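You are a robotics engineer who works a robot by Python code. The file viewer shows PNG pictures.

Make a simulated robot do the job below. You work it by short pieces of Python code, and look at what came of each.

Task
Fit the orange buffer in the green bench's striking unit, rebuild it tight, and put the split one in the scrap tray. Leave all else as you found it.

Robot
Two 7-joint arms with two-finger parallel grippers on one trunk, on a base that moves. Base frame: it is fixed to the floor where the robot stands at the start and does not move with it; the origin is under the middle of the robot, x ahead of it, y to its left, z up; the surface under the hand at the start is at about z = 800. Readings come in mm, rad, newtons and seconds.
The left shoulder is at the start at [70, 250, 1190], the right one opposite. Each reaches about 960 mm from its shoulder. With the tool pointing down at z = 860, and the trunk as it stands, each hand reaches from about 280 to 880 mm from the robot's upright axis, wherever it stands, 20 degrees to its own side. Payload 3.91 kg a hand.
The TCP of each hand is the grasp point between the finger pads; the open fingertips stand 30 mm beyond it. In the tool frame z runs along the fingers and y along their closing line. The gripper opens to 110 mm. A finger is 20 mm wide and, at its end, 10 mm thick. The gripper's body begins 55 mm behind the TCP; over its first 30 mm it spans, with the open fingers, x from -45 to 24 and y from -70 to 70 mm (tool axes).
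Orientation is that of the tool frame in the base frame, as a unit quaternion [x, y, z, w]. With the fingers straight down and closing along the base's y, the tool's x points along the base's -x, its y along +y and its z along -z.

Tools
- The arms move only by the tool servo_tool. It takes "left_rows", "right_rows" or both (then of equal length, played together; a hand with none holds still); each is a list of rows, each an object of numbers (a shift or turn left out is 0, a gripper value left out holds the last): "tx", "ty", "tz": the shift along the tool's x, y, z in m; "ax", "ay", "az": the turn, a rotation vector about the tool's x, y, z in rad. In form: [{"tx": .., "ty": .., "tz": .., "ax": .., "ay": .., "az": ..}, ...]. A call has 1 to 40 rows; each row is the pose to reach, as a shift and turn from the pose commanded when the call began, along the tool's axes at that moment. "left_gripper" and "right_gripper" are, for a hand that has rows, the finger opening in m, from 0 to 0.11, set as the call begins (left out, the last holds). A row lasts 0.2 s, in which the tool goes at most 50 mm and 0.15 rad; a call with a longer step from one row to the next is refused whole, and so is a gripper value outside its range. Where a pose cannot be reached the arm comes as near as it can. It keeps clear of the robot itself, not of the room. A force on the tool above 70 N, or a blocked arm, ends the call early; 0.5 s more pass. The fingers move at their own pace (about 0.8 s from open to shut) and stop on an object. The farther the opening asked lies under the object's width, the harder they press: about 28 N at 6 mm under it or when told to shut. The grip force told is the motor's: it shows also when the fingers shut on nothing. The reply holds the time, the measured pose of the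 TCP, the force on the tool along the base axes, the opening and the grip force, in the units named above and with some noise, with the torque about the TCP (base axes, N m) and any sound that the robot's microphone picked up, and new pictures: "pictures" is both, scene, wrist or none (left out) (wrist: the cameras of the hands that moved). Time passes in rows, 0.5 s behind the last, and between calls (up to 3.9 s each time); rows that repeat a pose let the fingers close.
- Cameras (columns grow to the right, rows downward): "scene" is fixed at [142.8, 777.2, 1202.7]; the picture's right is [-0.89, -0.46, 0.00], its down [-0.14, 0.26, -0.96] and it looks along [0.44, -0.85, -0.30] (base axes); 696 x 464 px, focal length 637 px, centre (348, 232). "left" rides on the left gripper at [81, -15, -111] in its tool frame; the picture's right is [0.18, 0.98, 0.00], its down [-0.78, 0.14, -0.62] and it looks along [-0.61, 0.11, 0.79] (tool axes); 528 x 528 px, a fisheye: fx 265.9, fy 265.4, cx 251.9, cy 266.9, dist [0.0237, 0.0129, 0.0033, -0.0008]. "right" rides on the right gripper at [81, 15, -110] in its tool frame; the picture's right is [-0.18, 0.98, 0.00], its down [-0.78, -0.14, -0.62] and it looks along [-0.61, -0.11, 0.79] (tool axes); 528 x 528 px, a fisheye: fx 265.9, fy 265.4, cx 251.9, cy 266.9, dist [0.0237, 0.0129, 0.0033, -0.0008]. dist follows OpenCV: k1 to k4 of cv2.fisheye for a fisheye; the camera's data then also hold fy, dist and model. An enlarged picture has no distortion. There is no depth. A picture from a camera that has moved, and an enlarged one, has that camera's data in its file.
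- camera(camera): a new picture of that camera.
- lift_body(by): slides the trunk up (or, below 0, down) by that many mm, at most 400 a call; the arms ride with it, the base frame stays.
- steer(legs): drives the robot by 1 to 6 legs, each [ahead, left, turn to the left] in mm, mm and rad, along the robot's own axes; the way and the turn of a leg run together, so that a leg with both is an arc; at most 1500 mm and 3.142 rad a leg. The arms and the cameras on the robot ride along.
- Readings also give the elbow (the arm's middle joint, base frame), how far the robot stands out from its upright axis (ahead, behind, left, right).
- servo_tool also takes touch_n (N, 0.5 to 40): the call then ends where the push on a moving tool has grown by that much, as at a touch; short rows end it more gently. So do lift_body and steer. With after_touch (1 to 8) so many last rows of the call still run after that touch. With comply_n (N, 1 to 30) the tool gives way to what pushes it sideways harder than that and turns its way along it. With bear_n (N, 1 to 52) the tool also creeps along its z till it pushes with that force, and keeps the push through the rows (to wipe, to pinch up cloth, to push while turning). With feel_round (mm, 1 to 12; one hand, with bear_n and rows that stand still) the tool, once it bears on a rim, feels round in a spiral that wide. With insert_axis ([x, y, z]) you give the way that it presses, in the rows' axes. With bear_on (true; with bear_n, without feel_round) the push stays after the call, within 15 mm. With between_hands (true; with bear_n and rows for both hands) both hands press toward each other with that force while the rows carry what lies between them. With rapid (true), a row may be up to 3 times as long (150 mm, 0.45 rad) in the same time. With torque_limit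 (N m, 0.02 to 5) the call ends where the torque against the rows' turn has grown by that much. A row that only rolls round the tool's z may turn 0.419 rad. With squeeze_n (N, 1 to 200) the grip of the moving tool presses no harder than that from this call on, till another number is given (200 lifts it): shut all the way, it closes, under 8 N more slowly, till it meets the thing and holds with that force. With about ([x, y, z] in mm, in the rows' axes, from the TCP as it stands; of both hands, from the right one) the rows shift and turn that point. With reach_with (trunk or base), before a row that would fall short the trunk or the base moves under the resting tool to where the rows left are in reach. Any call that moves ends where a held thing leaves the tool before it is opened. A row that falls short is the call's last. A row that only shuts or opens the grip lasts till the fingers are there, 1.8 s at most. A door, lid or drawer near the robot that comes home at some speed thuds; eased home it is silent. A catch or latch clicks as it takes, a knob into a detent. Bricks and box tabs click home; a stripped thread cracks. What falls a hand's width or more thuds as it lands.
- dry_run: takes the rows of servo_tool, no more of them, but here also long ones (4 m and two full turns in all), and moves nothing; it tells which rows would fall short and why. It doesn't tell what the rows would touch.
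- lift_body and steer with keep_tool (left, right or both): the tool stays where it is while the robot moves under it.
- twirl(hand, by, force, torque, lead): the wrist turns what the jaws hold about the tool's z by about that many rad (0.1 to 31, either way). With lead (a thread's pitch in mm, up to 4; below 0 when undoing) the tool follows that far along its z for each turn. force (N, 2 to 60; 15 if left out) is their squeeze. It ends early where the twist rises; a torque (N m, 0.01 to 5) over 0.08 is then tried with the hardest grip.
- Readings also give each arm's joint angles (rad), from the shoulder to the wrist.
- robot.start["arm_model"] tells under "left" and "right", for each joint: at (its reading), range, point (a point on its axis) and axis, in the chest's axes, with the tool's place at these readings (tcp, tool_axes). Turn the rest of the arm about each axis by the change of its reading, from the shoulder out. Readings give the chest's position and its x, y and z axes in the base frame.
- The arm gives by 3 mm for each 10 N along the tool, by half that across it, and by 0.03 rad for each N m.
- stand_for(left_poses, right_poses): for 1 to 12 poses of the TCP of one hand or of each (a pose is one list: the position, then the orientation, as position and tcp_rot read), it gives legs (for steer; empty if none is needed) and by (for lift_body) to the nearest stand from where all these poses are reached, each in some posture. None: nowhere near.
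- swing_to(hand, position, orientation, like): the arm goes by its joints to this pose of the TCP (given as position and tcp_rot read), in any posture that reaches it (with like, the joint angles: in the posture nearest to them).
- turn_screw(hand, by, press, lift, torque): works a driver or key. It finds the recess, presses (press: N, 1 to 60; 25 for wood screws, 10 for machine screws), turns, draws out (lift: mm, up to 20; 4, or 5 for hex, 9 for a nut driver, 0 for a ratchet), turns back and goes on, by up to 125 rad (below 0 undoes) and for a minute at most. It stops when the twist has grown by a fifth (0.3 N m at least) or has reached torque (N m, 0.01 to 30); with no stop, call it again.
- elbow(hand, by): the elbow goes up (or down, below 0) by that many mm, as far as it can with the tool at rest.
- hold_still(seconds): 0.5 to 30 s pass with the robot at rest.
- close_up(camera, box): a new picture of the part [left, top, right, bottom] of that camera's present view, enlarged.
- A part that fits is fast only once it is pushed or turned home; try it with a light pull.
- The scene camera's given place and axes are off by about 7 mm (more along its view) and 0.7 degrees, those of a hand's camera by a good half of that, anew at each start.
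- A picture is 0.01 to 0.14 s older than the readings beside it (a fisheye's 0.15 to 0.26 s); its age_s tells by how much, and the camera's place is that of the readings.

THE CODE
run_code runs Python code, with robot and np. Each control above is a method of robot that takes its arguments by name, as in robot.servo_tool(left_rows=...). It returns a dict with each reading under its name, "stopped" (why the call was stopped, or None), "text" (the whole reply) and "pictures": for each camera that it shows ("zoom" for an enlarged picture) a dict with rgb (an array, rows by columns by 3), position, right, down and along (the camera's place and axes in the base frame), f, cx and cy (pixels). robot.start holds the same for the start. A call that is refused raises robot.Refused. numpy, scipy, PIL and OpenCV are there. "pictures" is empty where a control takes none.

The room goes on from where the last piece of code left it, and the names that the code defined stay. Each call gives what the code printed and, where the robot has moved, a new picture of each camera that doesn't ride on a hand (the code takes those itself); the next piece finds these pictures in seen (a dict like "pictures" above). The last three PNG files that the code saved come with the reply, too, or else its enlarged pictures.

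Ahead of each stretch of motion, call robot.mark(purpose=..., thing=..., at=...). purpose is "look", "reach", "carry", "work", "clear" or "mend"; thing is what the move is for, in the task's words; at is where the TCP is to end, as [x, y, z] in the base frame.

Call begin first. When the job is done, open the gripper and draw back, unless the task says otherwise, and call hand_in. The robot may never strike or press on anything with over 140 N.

Request:
begin()

```text
The code runs in /workdir/runs/start0.
clock: 0.0
left_position: [499.5, 246.4, 1252.5]
left_tcp_rot: [0.0, 1.0, -0.001, -0.001]
left_wrist_force: [1.2, 0.8, 0.9]
left_ft_torque: [0.01, 0.01, -0.03]
left_grip_width: 110.1
left_grip_force: 0.1
left_joint angles: [1.876, 0.85, -1.265, 1.855, 1.944, -2.011, 1.122]
left_elbow: [333.6, 540.8, 1276.2]
right_position: [402.0, -134.4, 1267.9]
right_tcp_rot: [0.0, 1.0, 0.0, -0.001]
right_wrist_force: [0.1, 0.0, -0.1]
right_ft_torque: [0.01, 0.0, 0.01]
right_grip_width: 110.2
right_grip_force: 0.1
right_joint angles: [1.857, 0.614, -1.087, 2.035, -1.028, 2.009, -1.539]
right_elbow: [392.3, -465.0, 1292.4]
trunk travel left (down, up): [-625.0, 315.0]
robot x, y, heading: [-0.3, -0.3, 0.002]
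stands out: [553.0, 290.0, 618.0, 547.0]
chest position: [3.4, 0.8, 1190.1]
chest axes: [[1.0, 0.0, -0.0037], [0.0, 1.0, -0.0004], [0.0037, 0.0004, 1.0]]
at 0 s; pictures: scene
```

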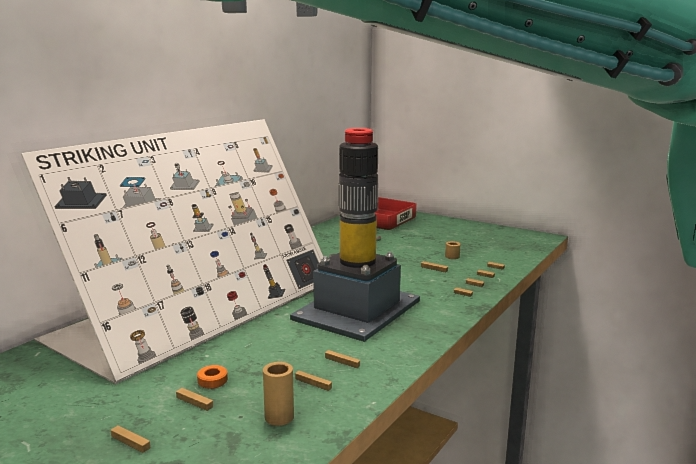

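```python
from PIL import Image
import json
def save(p, name):
    Image.fromarray(p['rgb']).save(name)
print(robot.start.keys())
print({k:v for k,v in robot.start['pictures']['scene'].items() if k!='rgb'})
r=robot.close_up(camera='scene', box=[15,110,335,390])
p=r['pictures']['zoom']; print({k:v for k,v in p.items() if k!='rgb'}, p['rgb'].shape)
save(p,'sheet.png')
for c in ['left','right']:
    r=robot.camera(camera=c)
    p=r['pictures'][c]; print({k:v for k,v in p.items() if k!='rgb'})
    save(p,c+'.png')
```

```text
dict_keys(['stopped', 'text', 'clock', 'left_position', 'left_tcp_rot', 'left_wrist_force', 'left_ft_torque', 'left_grip_width', 'left_grip_force', 'left_joint angles', 'left_elbow', 'right_position', 'right_tcp_rot', 'right_wrist_force', 'right_ft_torque', 'right_grip_width', 'right_grip_force', 'right_joint angles', 'right_elbow', 'trunk travel left (down, up)', 'robot x, y, heading', 'stands out', 'chest position', 'chest axes', 'pictures', 'arm_model'])
{'position': array([ 142.8,  777.2, 1202.7]), 'right': array([-0.8865, -0.4626,  0.    ]), 'down': array([-0.1365,  0.2617, -0.9555]), 'along': array([ 0.442 , -0.847 , -0.2951]), 'f': 637.4, 'cx': 348.0, 'cy': 232.0, 'age_s': 0.041}
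{'position': array([ 142.8,  777.2, 1202.7]), 'right': array([-0.8865, -0.4626,  0.    ]), 'down': array([-0.1365,  0.2617, -0.9555]), 'along': array([ 0.442 , -0.847 , -0.2951]), 'f': 1056.3, 'cx': 576.7, 'cy': 202.2, 'age_s': 0.041} (464, 696, 3)
{'position': array([ 419.1,  233.3, 1362.1]), 'right': array([-1.785e-01,  9.840e-01, -8.000e-04]), 'down': array([0.7768, 0.1414, 0.6137]), 'along': array([ 0.604 ,  0.109 , -0.7895]), 'f': 265.9, 'cx': 251.9, 'cy': 266.9, 'fy': 265.4, 'dist': array([ 0.0237,  0.0129,  0.0033, -0.0008]), 'model': 'fisheye', 'age_s': 0.206}
{'position': array([ 321.1, -119.8, 1379.5]), 'right': array([0.1779, 0.9841, 0.0015]), 'down': array([ 0.7761, -0.1412,  0.6146]), 'along': array([ 0.6049, -0.1082, -0.7889]), 'f': 265.9, 'cx': 251.9, 'cy': 266.9, 'fy': 265.4, 'dist': array([ 0.0237,  0.0129,  0.0033, -0.0008]), 'model': 'fisheye', 'age_s': 0.191}
at 0 s; pictures: sheet.png, left.png, right.png
```

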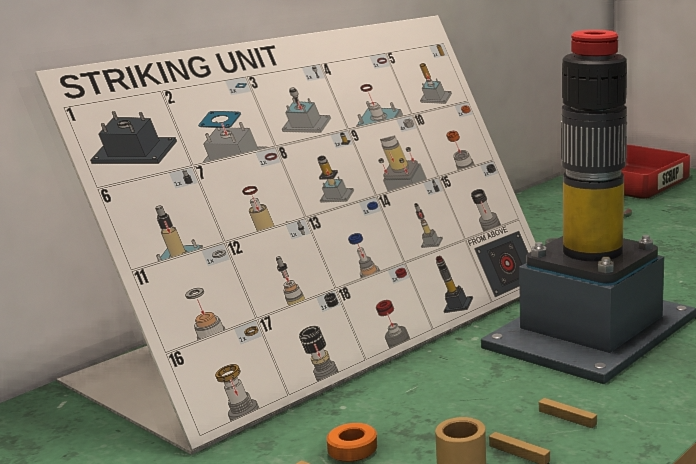

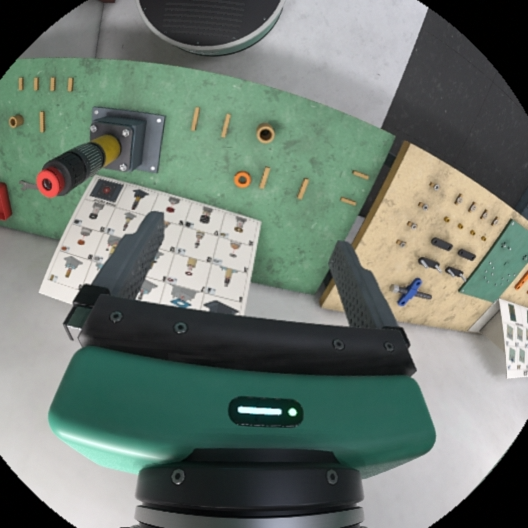

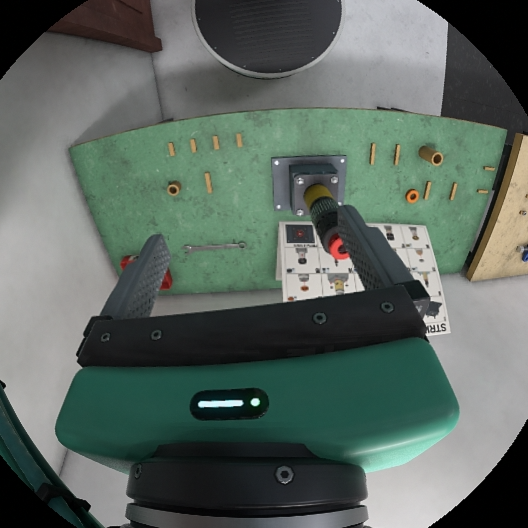

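```python
def zoom(cam, box, name, up=1):
    r=robot.close_up(camera=cam, box=box)
    p=r['pictures']['zoom']
    im=Image.fromarray(p['rgb'])
    if up!=1: im=im.resize((int(im.width*up),int(im.height*up)),Image.LANCZOS)
    im.save(name)
    return p
zoom('scene',[30,150,146,227],'a.png',1.5)
zoom('scene',[120,140,236,217],'b.png',1.5)
zoom('scene',[190,130,306,207],'c.png',1.5)
```

```text
at 0 s; pictures: a.png, b.png, c.png
```

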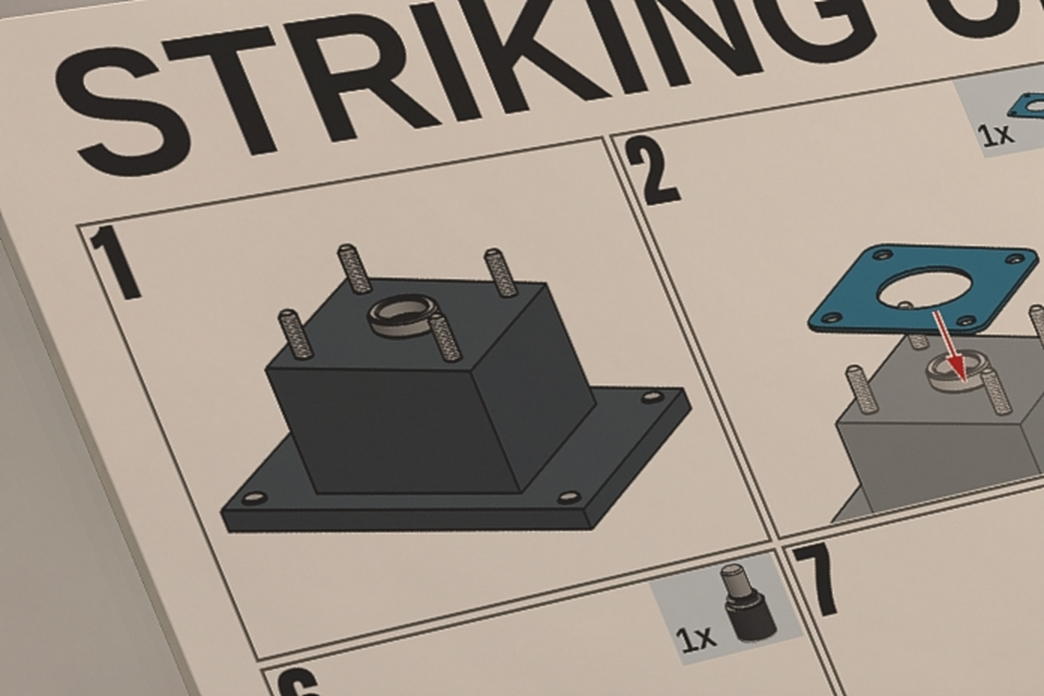

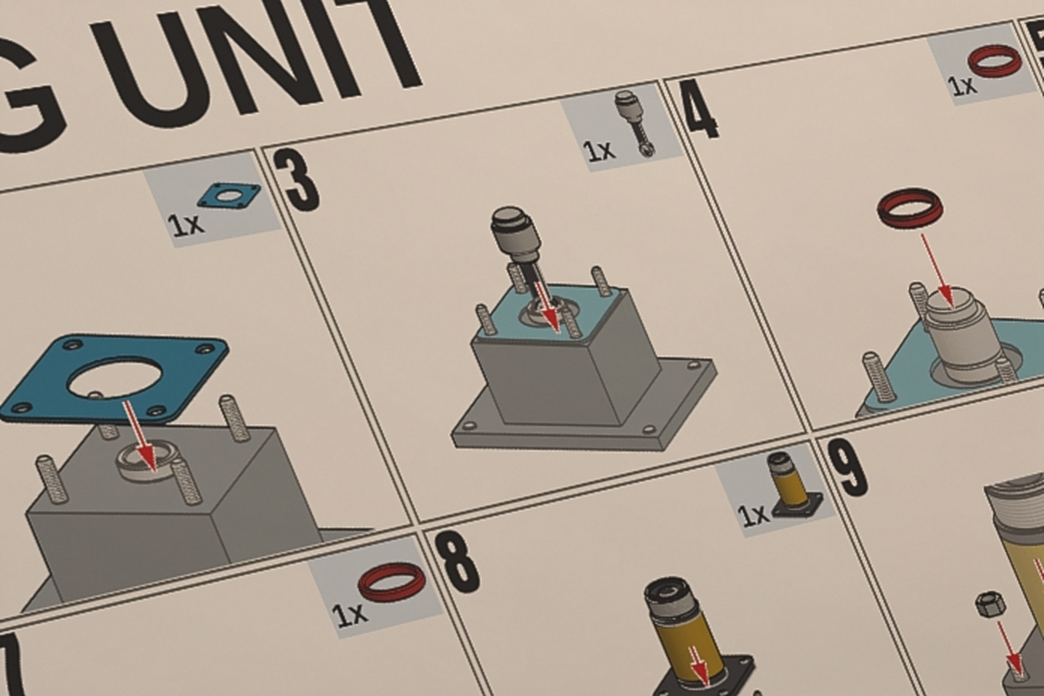

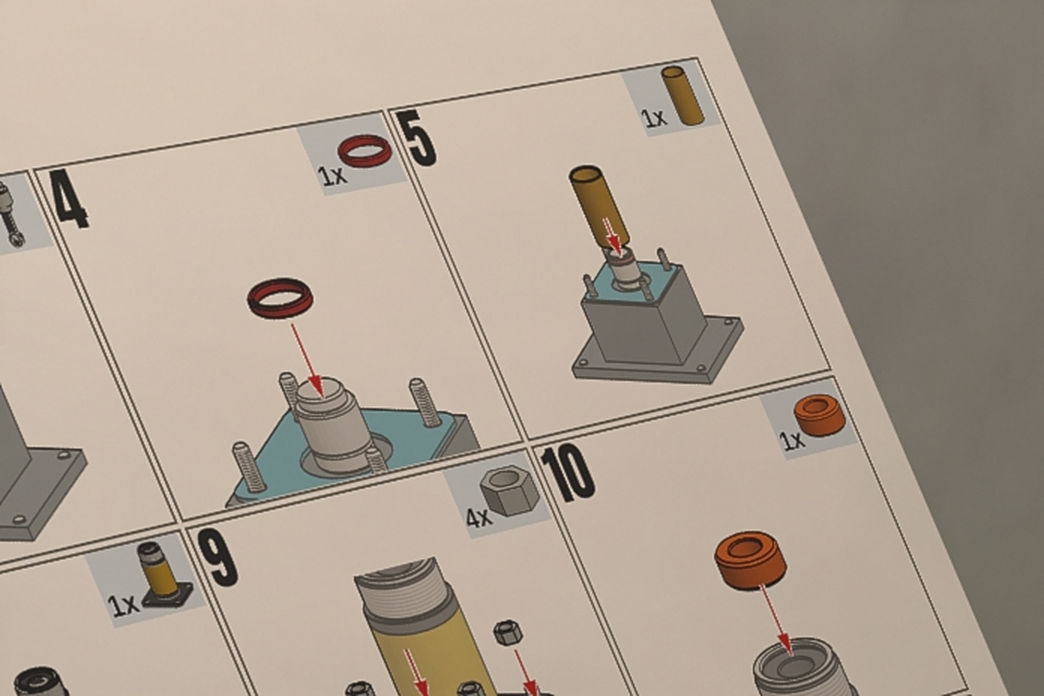

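```python
zoom('scene',[55,205,171,282],'a.png',1.5)
zoom('scene',[130,185,246,262],'b.png',1.5)
zoom('scene',[200,170,316,247],'c.png',1.5)
```

```text
at 0 s; pictures: a.png, b.png, c.png
```

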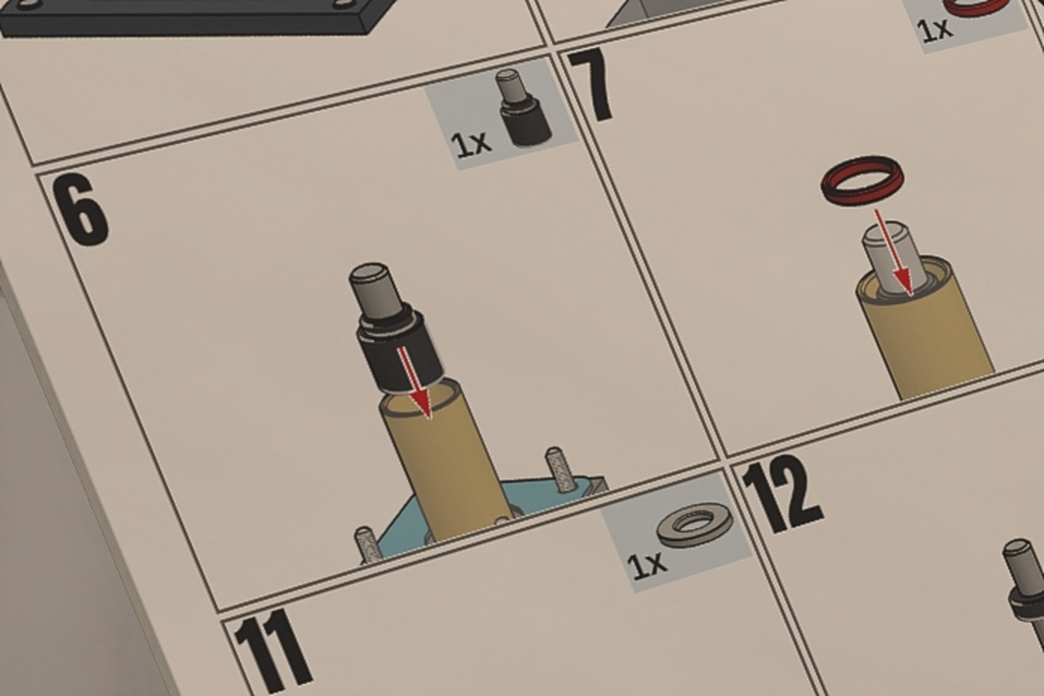

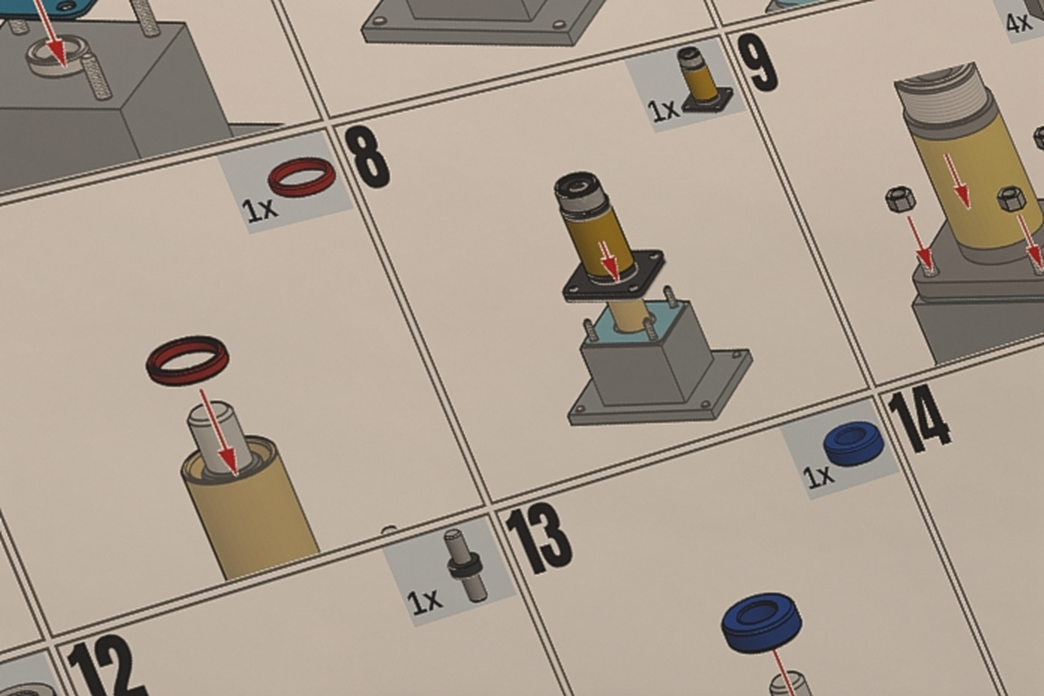

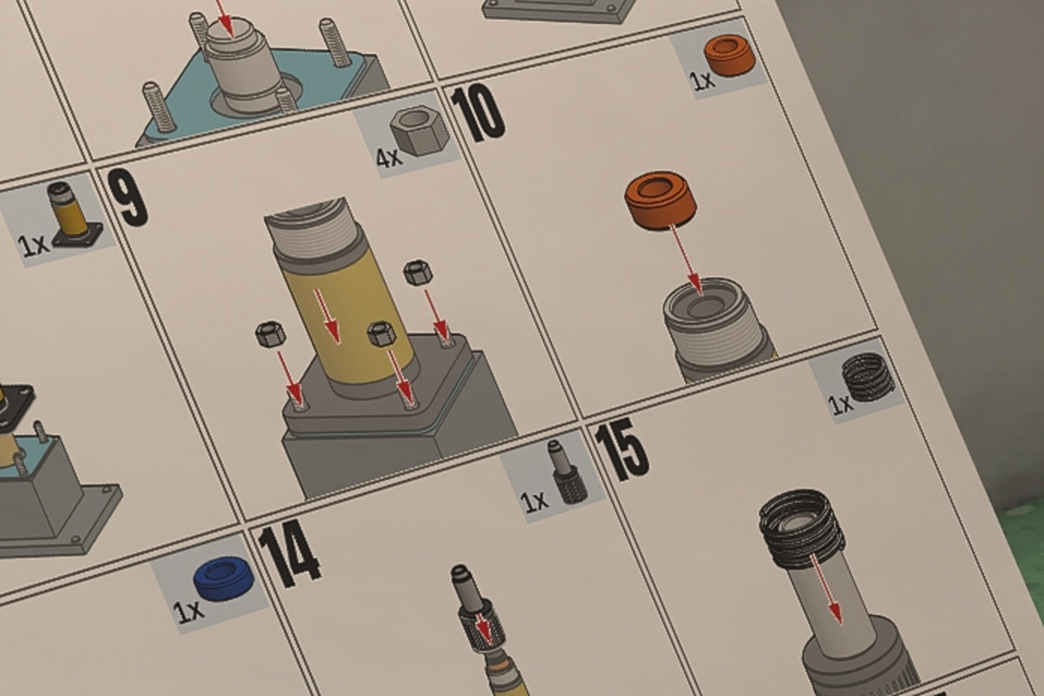

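```python
zoom('scene',[80,250,196,327],'a.png',1.5)
zoom('scene',[150,228,266,305],'b.png',1.5)
zoom('scene',[215,205,331,282],'c.png',1.5)
```

```text
at 0 s; pictures: a.png, b.png, c.png
```

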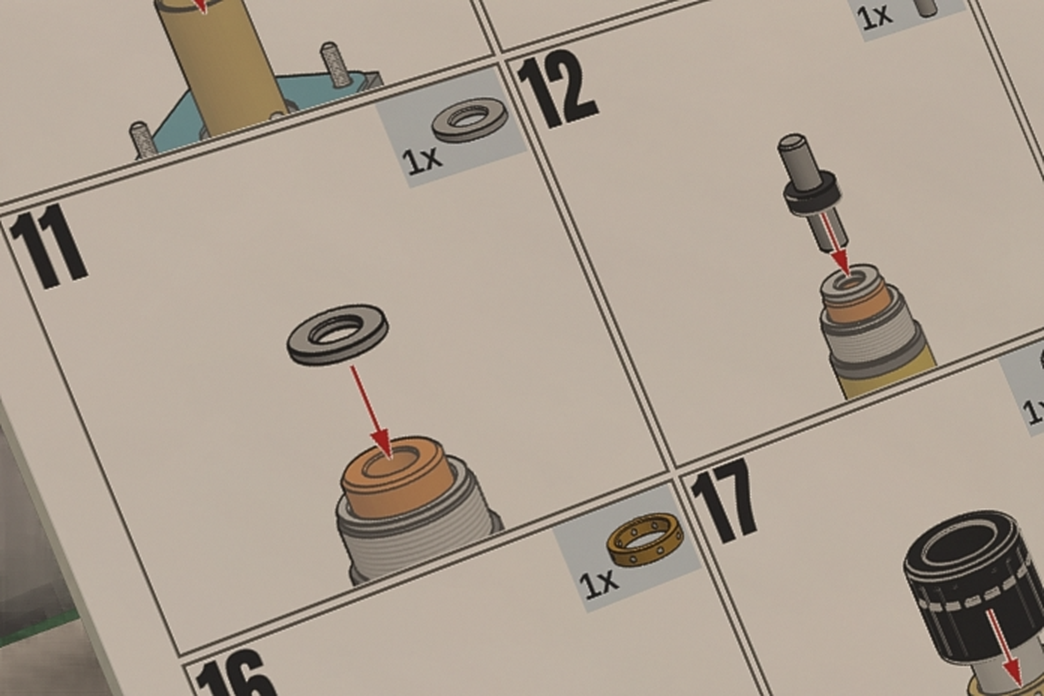

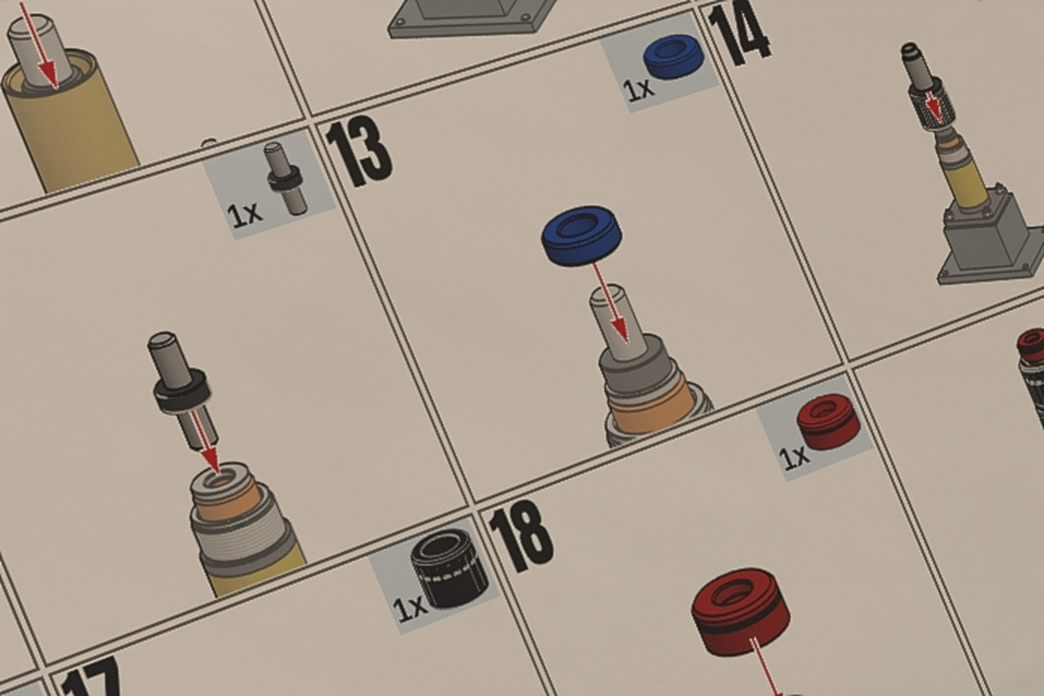

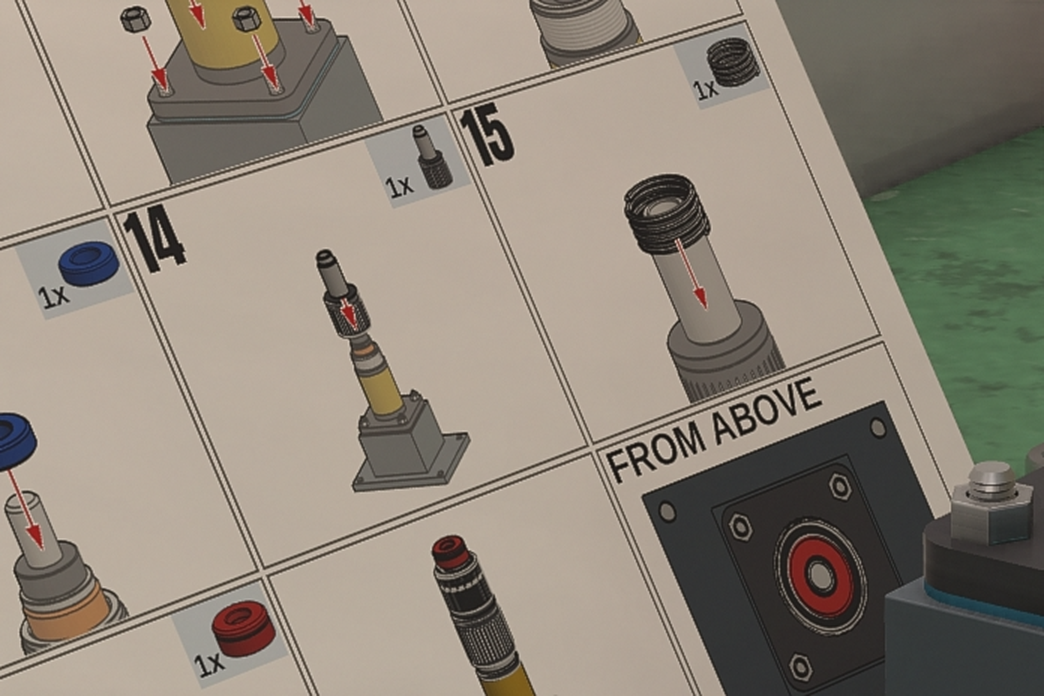

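```python
zoom('scene',[95,300,211,377],'a.png',1.5)
zoom('scene',[160,275,276,352],'b.png',1.5)
zoom('scene',[225,240,341,317],'c.png',1.5)
```

```text
at 0 s; pictures: a.png, b.png, c.png
```

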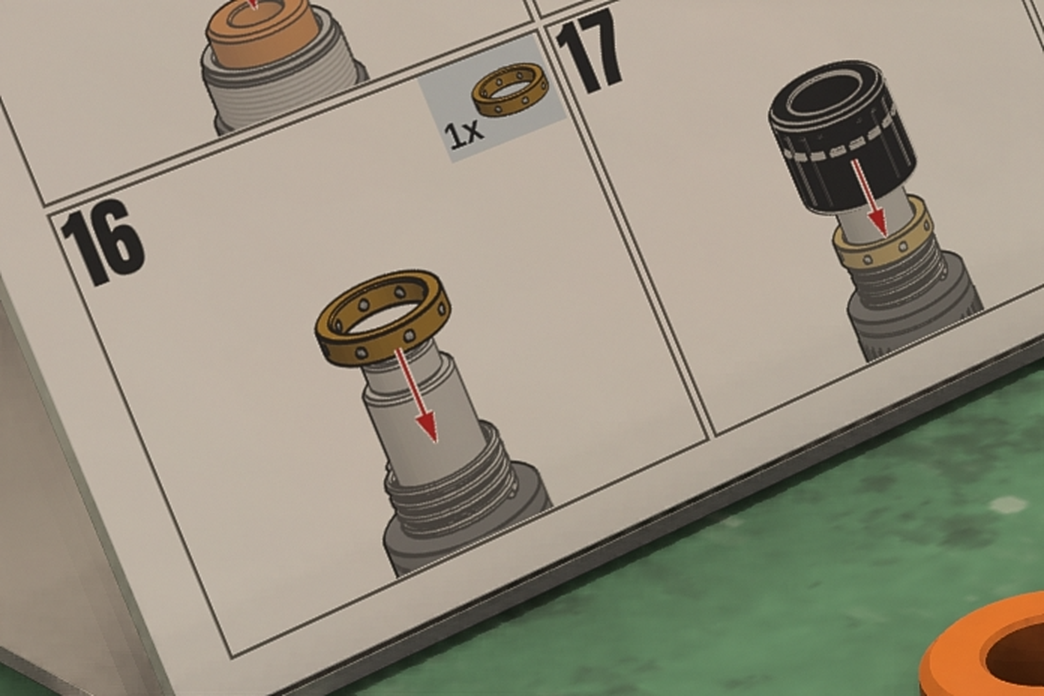

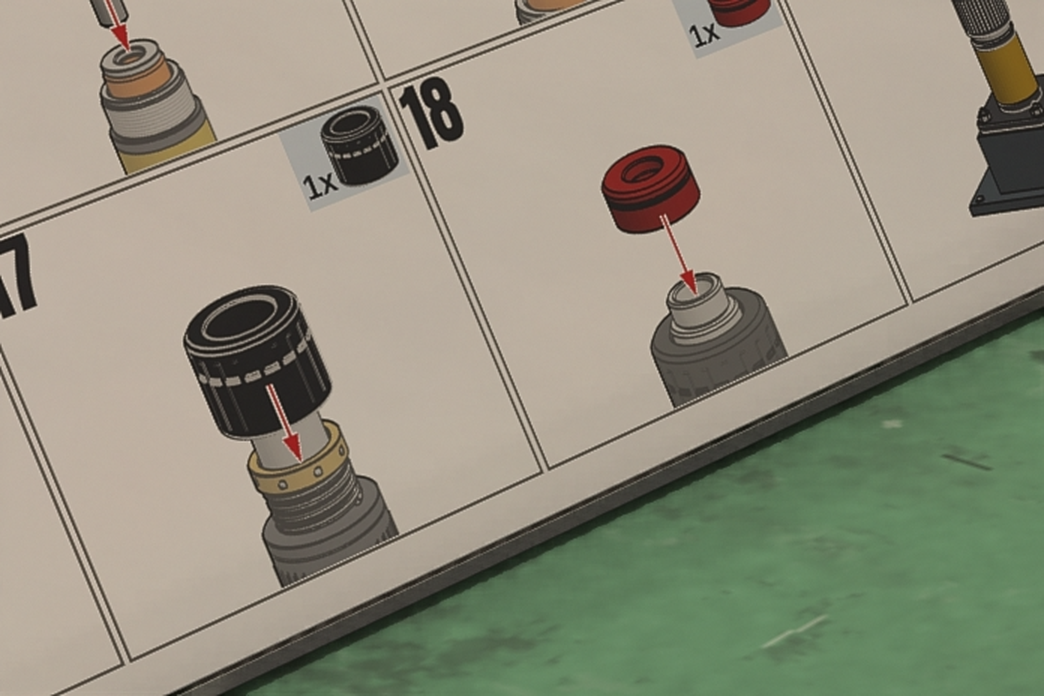

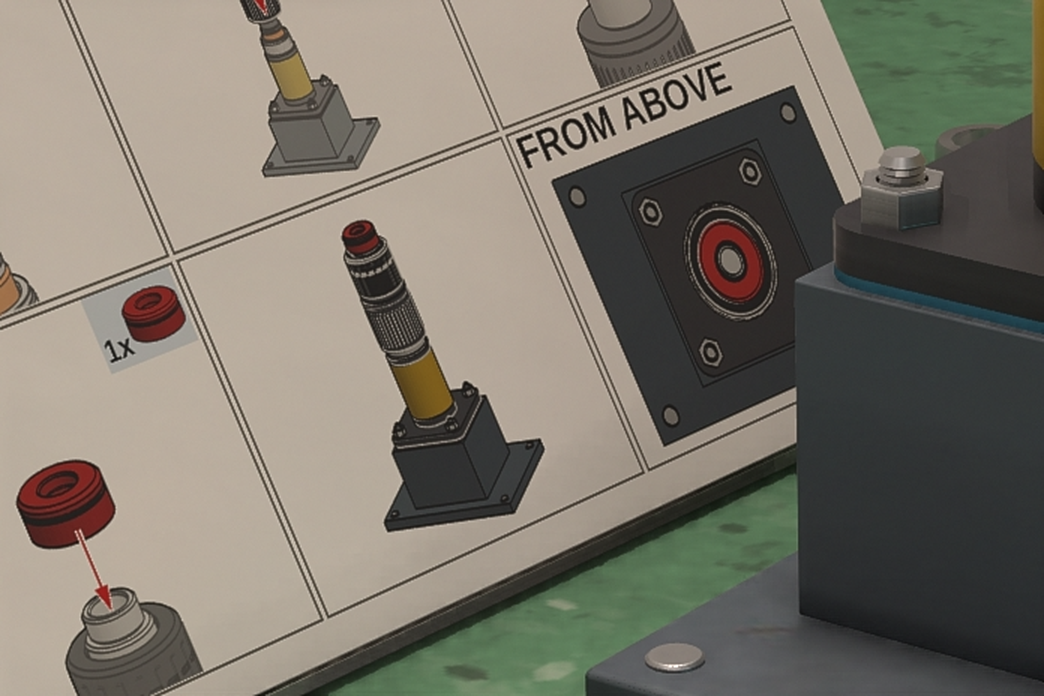

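```python
pz1=zoom('scene',[300,115,416,192],'a.png',1.5)
pz2=zoom('scene',[300,170,416,247],'b.png',1.5)
pz3=zoom('scene',[370,185,560,312],'c.png',1.5)
```

```text
at 0 s; pictures: a.png, b.png, c.png
```

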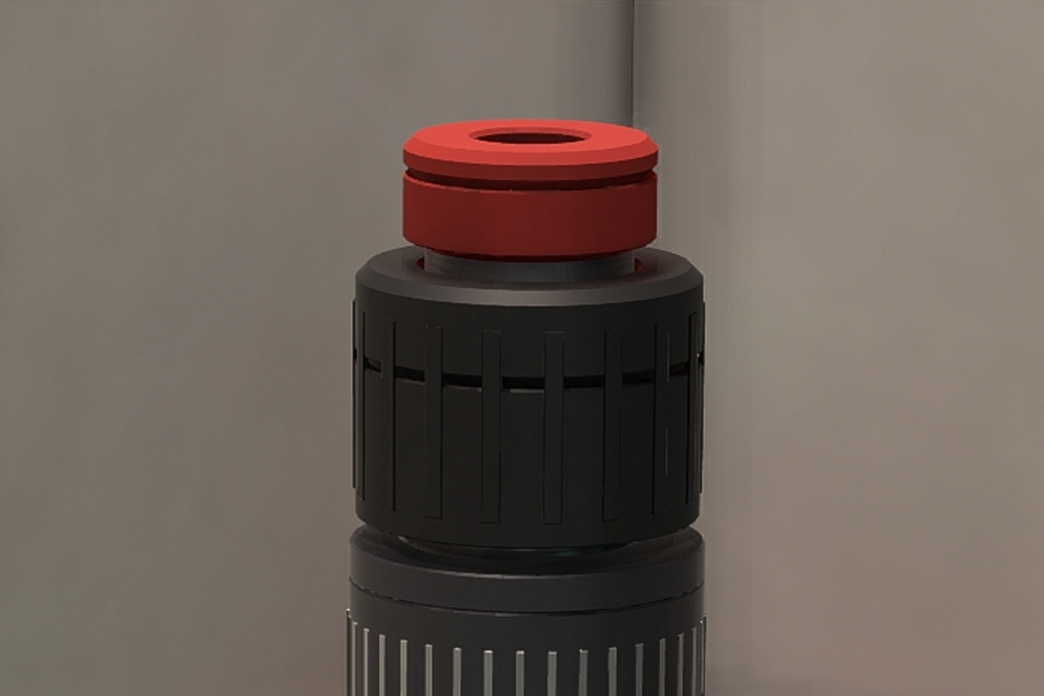

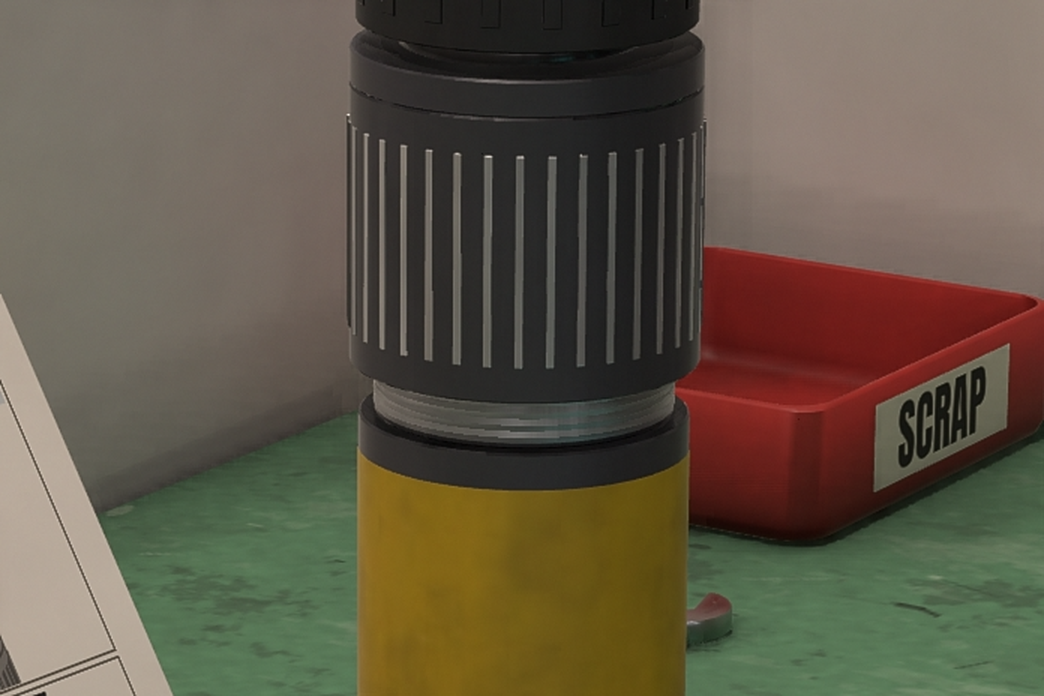

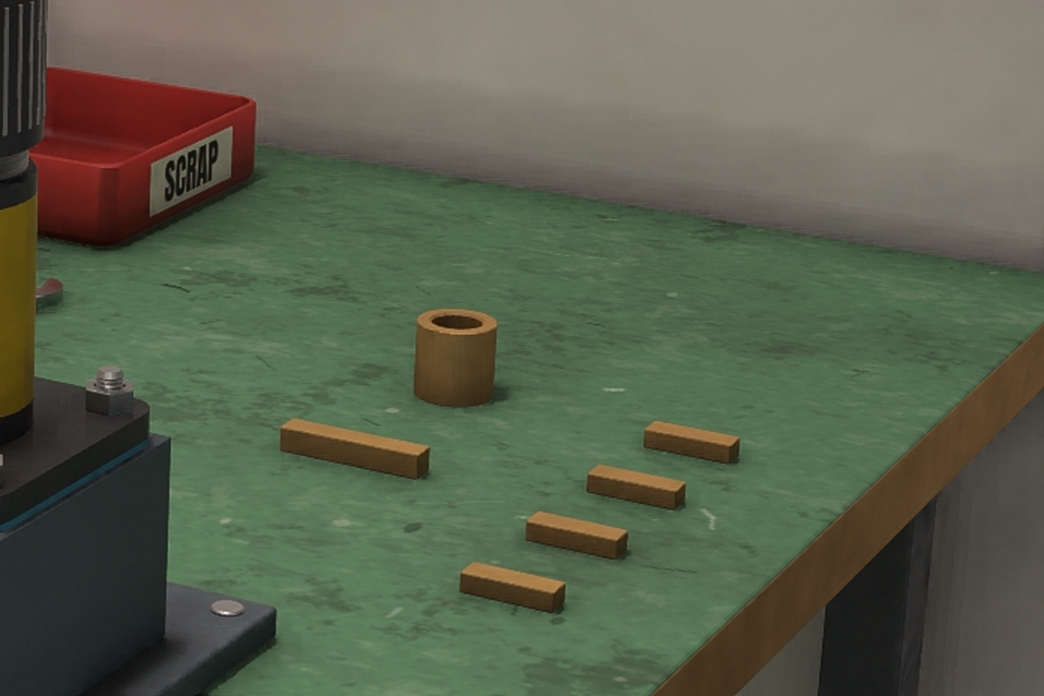

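```python
pz4=zoom('scene',[170,330,370,463],'a.png',1.5)
pr1=zoom('right',[110,110,290,290],'b.png',1.7)
pr2=zoom('right',[330,100,510,280],'c.png',1.7)
print({k:v for k,v in pr1.items() if k!='rgb'}, pr1['rgb'].shape)
```

```text
{'position': array([ 321.1, -119.8, 1379.5]), 'right': array([0.1779, 0.9841, 0.0015]), 'down': array([ 0.7761, -0.1412,  0.6146]), 'along': array([ 0.6049, -0.1082, -0.7889]), 'f': 634.8, 'cx': 423.3, 'cy': 466.9, 'age_s': 0.191} (528, 528, 3)
at 0 s; pictures: a.png, b.png, c.png
```

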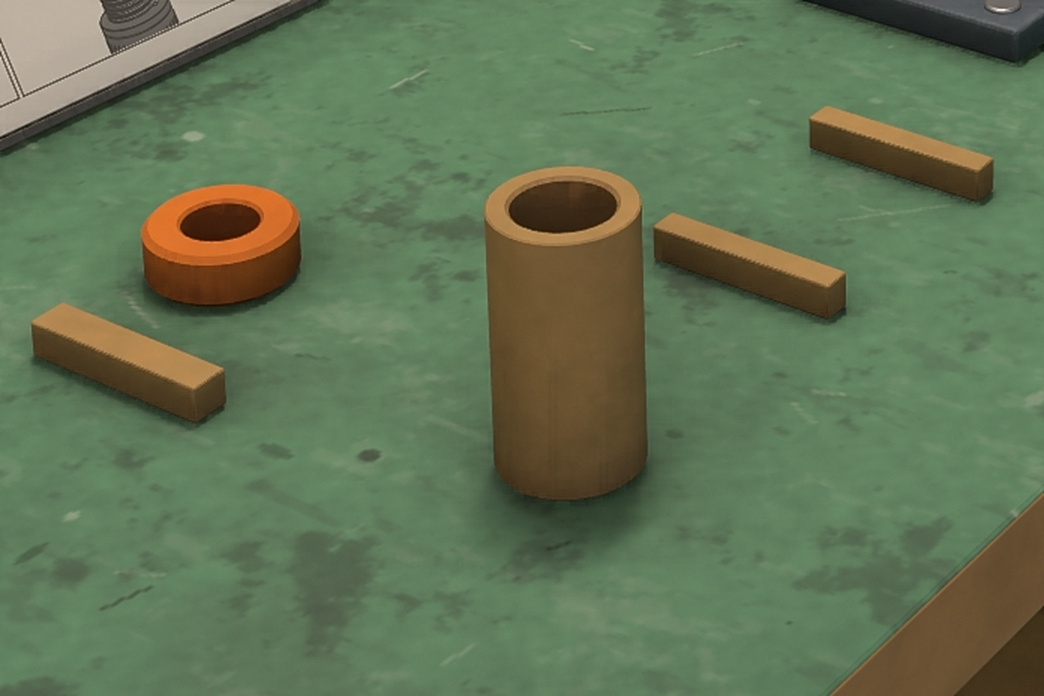

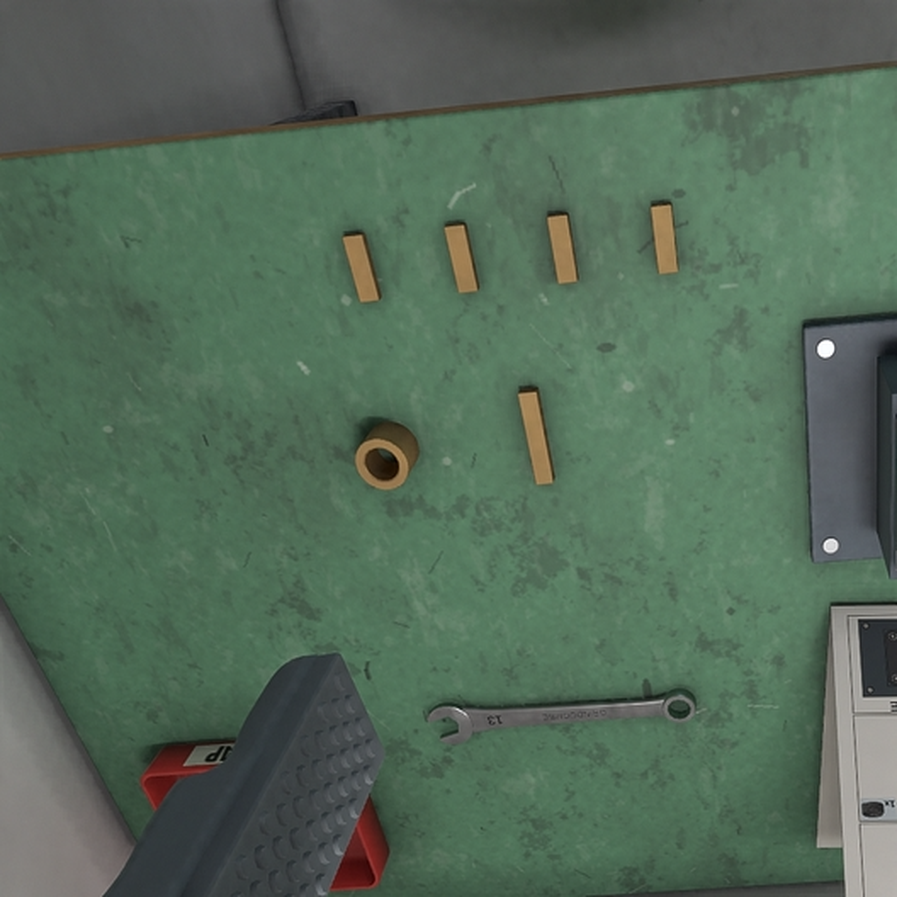

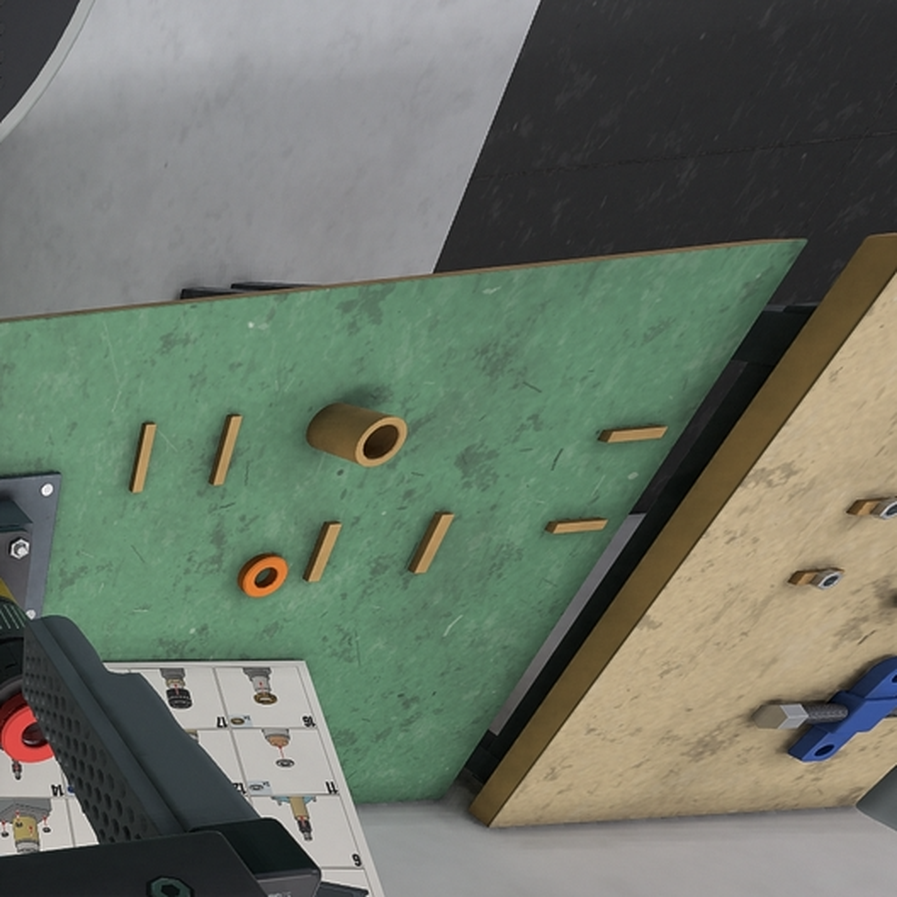

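```python
import cv2
from scipy.spatial.transform import Rotation as Rot
from scipy.optimize import least_squares
def ray(p,u,v):
    if p.get('model')=='fisheye':
        K=np.array([[p['f'],0,p['cx']],[0,p['fy'],p['cy']],[0,0,1]])
        x,y=cv2.fisheye.undistortPoints(np.array([[[u,v]]],float),K,np.array(p['dist']))[0,0]
    else:
        x=(u-p['cx'])/p['f']; y=(v-p['cy'])/p['f']
    d=x*np.array(p['right'])+y*np.array(p['down'])+np.array(p['along'])
    return np.array(p['position'],float), d/np.linalg.norm(d)
def proj(p,X):
    X=np.atleast_2d(np.array(X,float))-np.array(p['position'])
    c=np.stack([X@p['right'],X@p['down'],X@p['along']],1)
    if p.get('model')=='fisheye':
        K=np.array([[p['f'],0,p['cx']],[0,p['fy'],p['cy']],[0,0,1]])
        return cv2.fisheye.projectPoints(c.reshape(-1,1,3),np.zeros(3),np.zeros(3),K,np.array(p['dist']))[0].reshape(-1,2)
    return np.stack([p['cx']+p['f']*c[:,0]/c[:,2],p['cy']+p['f']*c[:,1]/c[:,2]],1)
def onz(p,u,v,z):
    o,d=ray(p,u,v); return o+d*(z-o[2])/d[2]
def tri(*rays):
    A=np.zeros((3,3));b=np.zeros(3)
    for o,d in rays:
        M=np.eye(3)-np.outer(d,d);A+=M;b+=M@o
    X=np.linalg.solve(A,b)
    return X,[round(float(np.linalg.norm(np.cross(X-o,d))),2) for o,d in rays]
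np.set_printoptions(precision=2,suppress=True)
pl1=zoom('left',[20,90,180,250],'a.png',2)
pr3=zoom('right',[255,135,385,265],'b.png',2)
ps5=zoom('scene',[275,235,435,342],'c.png',1.5)
```

```text
at 0 s; pictures: a.png, b.png, c.png
```

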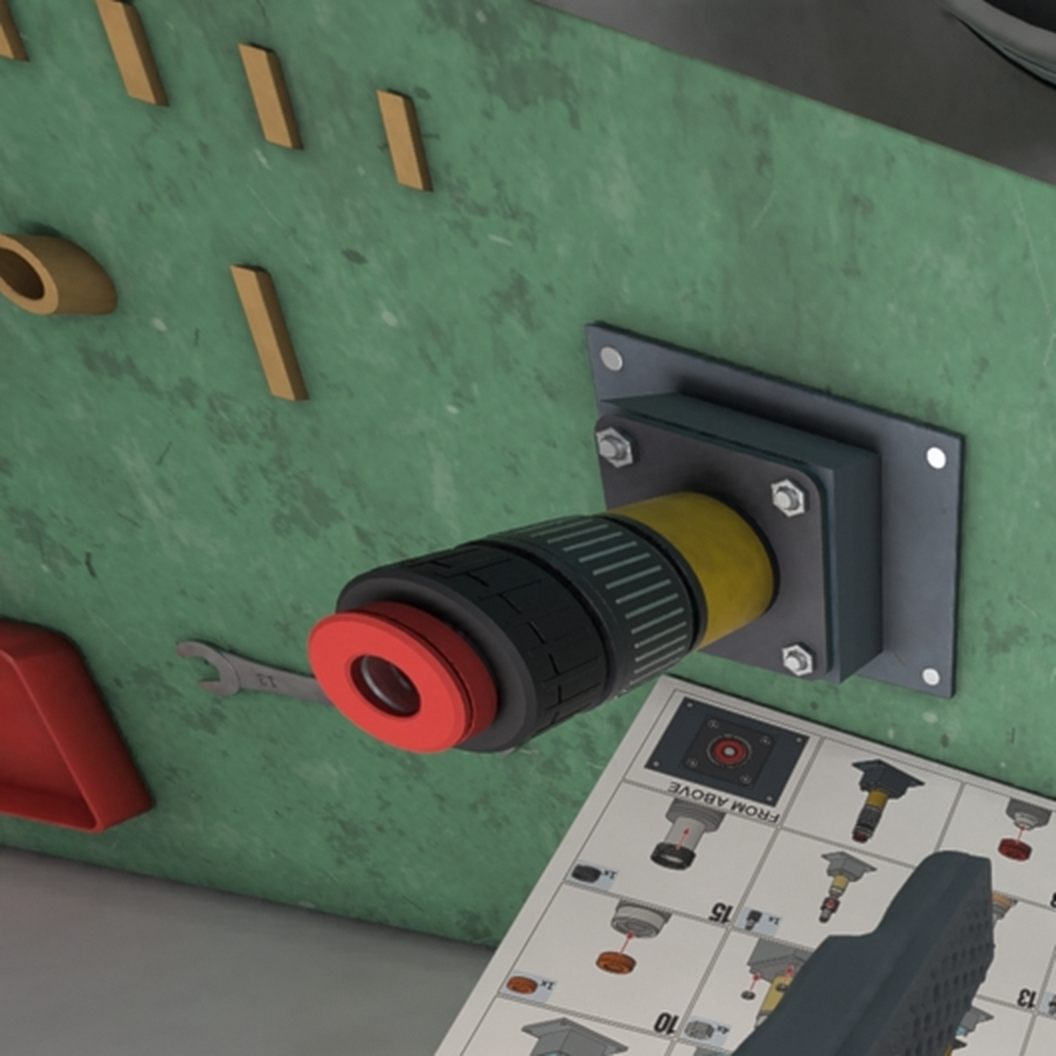

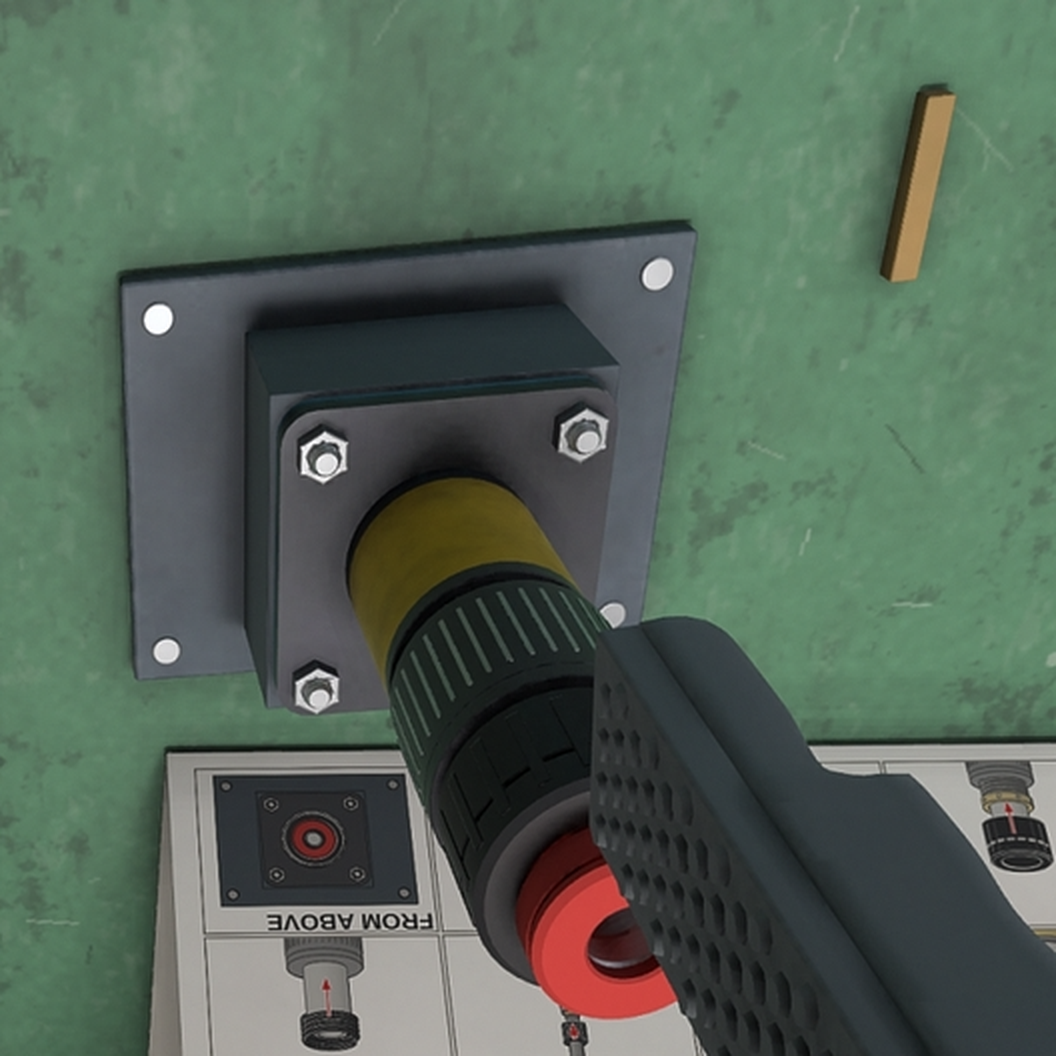

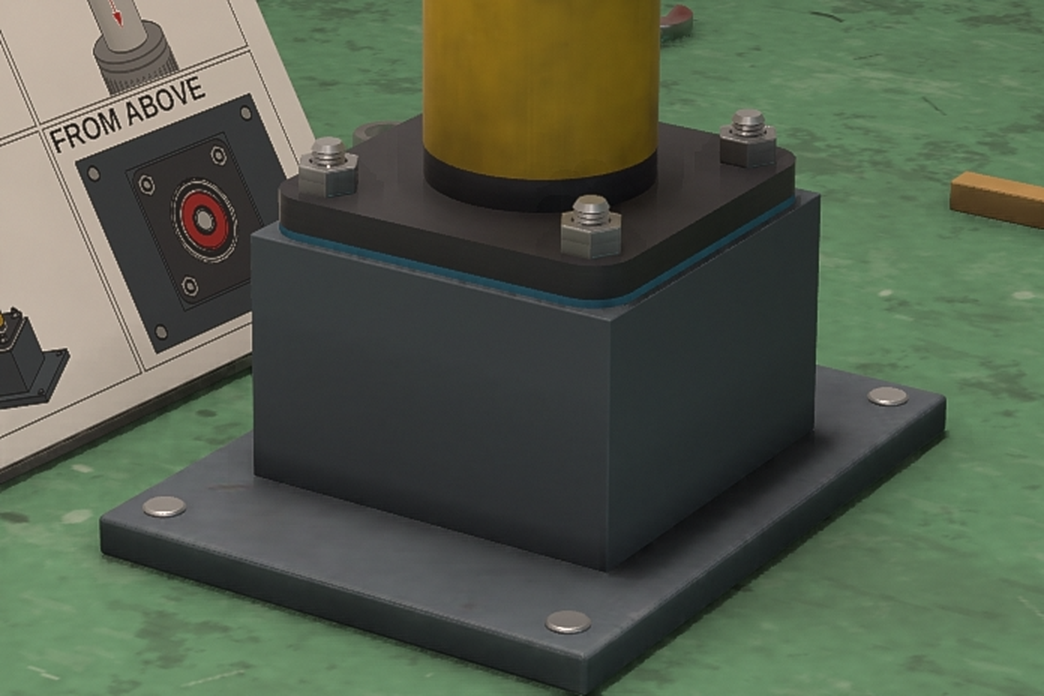

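```python
obs={
'rivNL':[(ps5,568/1.5,621/1.5),(pl1,936/2,457/2),(pr3,657/2,273/2)],
'rivNR':[(ps5,887/1.5,396/1.5),(pl1,611/2,358/2),(pr3,158/2,319/2)],
'rivFL':[(ps5,164/1.5,506/1.5),(pl1,931/2,676/2),(pr3,613/2,613/2)],
'stNL':[(ps5,591/1.5,201/1.5),(pl1,783/2,501/2),(pr3,587/2,441/2)],
'stNR':[(ps5,748/1.5,114/1.5),(pl1,606/2,449/2),(pr3,326/2,464/2)],
'stFL':[(ps5,328/1.5,143/1.5),(pl1,791/2,662/2)],
'cap':[(pz1,531/1.5,135/1.5),(pl1,384/2,683/2),(pr3,629/2,937/2)],
'tubeS':[(pz3,457/1.5,321/1.5),(pr1,382/1.7,464/1.7)],
'tubeT':[(pz4,563/1.5,205/1.5),(pr2,381/1.7,440/1.7)],
'buf':[(pz4,220/1.5,219/1.5),(pr2,264/1.7,576/1.7)],
'barR':[(pz3,355/1.5,436/1.5),(pr1,535/1.7,437/1.7),(pl1,262/2,334/2)],
'n1':[(pz3,513/1.5,578/1.5),(pr1,664/1.7,238/1.7),(pl1,399/2,141/2)],
'n2':[(pz3,577/1.5,526/1.5),(pr1,562/1.7,249/1.7),(pl1,265/2,97/2)],
'n4':[(pz3,692/1.5,434/1.5),(pr1,361/1.7,268/1.7)],
'barL1':[(pz4,901/1.5,138/1.5),(pr2,146/1.7,457/1.7),(pr3,921/2,188/2)],
'barL2':[(pz4,750/1.5,251/1.5),(pr2,229/1.7,450/1.7)],
'barL3':[(pz4,128/1.5,347/1.5),(pr2,326/1.7,551/1.7)],
}
for k,v in obs.items():
    print(k,*tri(*[ray(*o) for o in v]))
pl2=zoom('left',[175,85,385,295],'a.png',2)
pl3=zoom('left',[0,60,110,170],'b.png',2)
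```

```text
rivNL [501.04  54.16 809.24] [2.8, 3.85, 1.25]
rivNR [487.85 -93.32 808.4 ] [2.99, 3.94, 1.1]
rivFL [607.94  44.86 810.03] [2.66, 3.91, 1.49]
stNL [516.71  13.4  888.82] [3.26, 4.29, 1.26]
stNR [510.34 -56.57 888.58] [3.19, 4.03, 1.0]
stFL [585.37   8.48 890.73] [3.13, 3.13]
cap [ 547.26  -25.13 1073.75] [3.35, 4.19, 1.58]
tubeS [ 497.34 -331.23  825.74] [0.62, 0.62]
tubeT [492.75 269.51 859.09] [0.15, 0.15]
buf [606.85 242.58 811.92] [0.9, 0.9]
barR [ 506.87 -252.23  805.81] [2.98, 1.97, 4.6]
n1 [ 424.93 -164.47  803.41] [2.95, 1.65, 4.37]
n2 [ 420.57 -214.26  803.31] [3.13, 1.38, 4.32]
n4 [ 409.   -313.3   804.88] [0.6, 0.6]
barL1 [489.57 128.32 808.4 ] [0.33, 0.85, 0.89]
barL2 [495.19 192.24 808.46] [0.52, 0.52]
barL3 [593.93 291.06 808.72] [0.15, 0.15]
at 0 s; pictures: a.png, b.png
```

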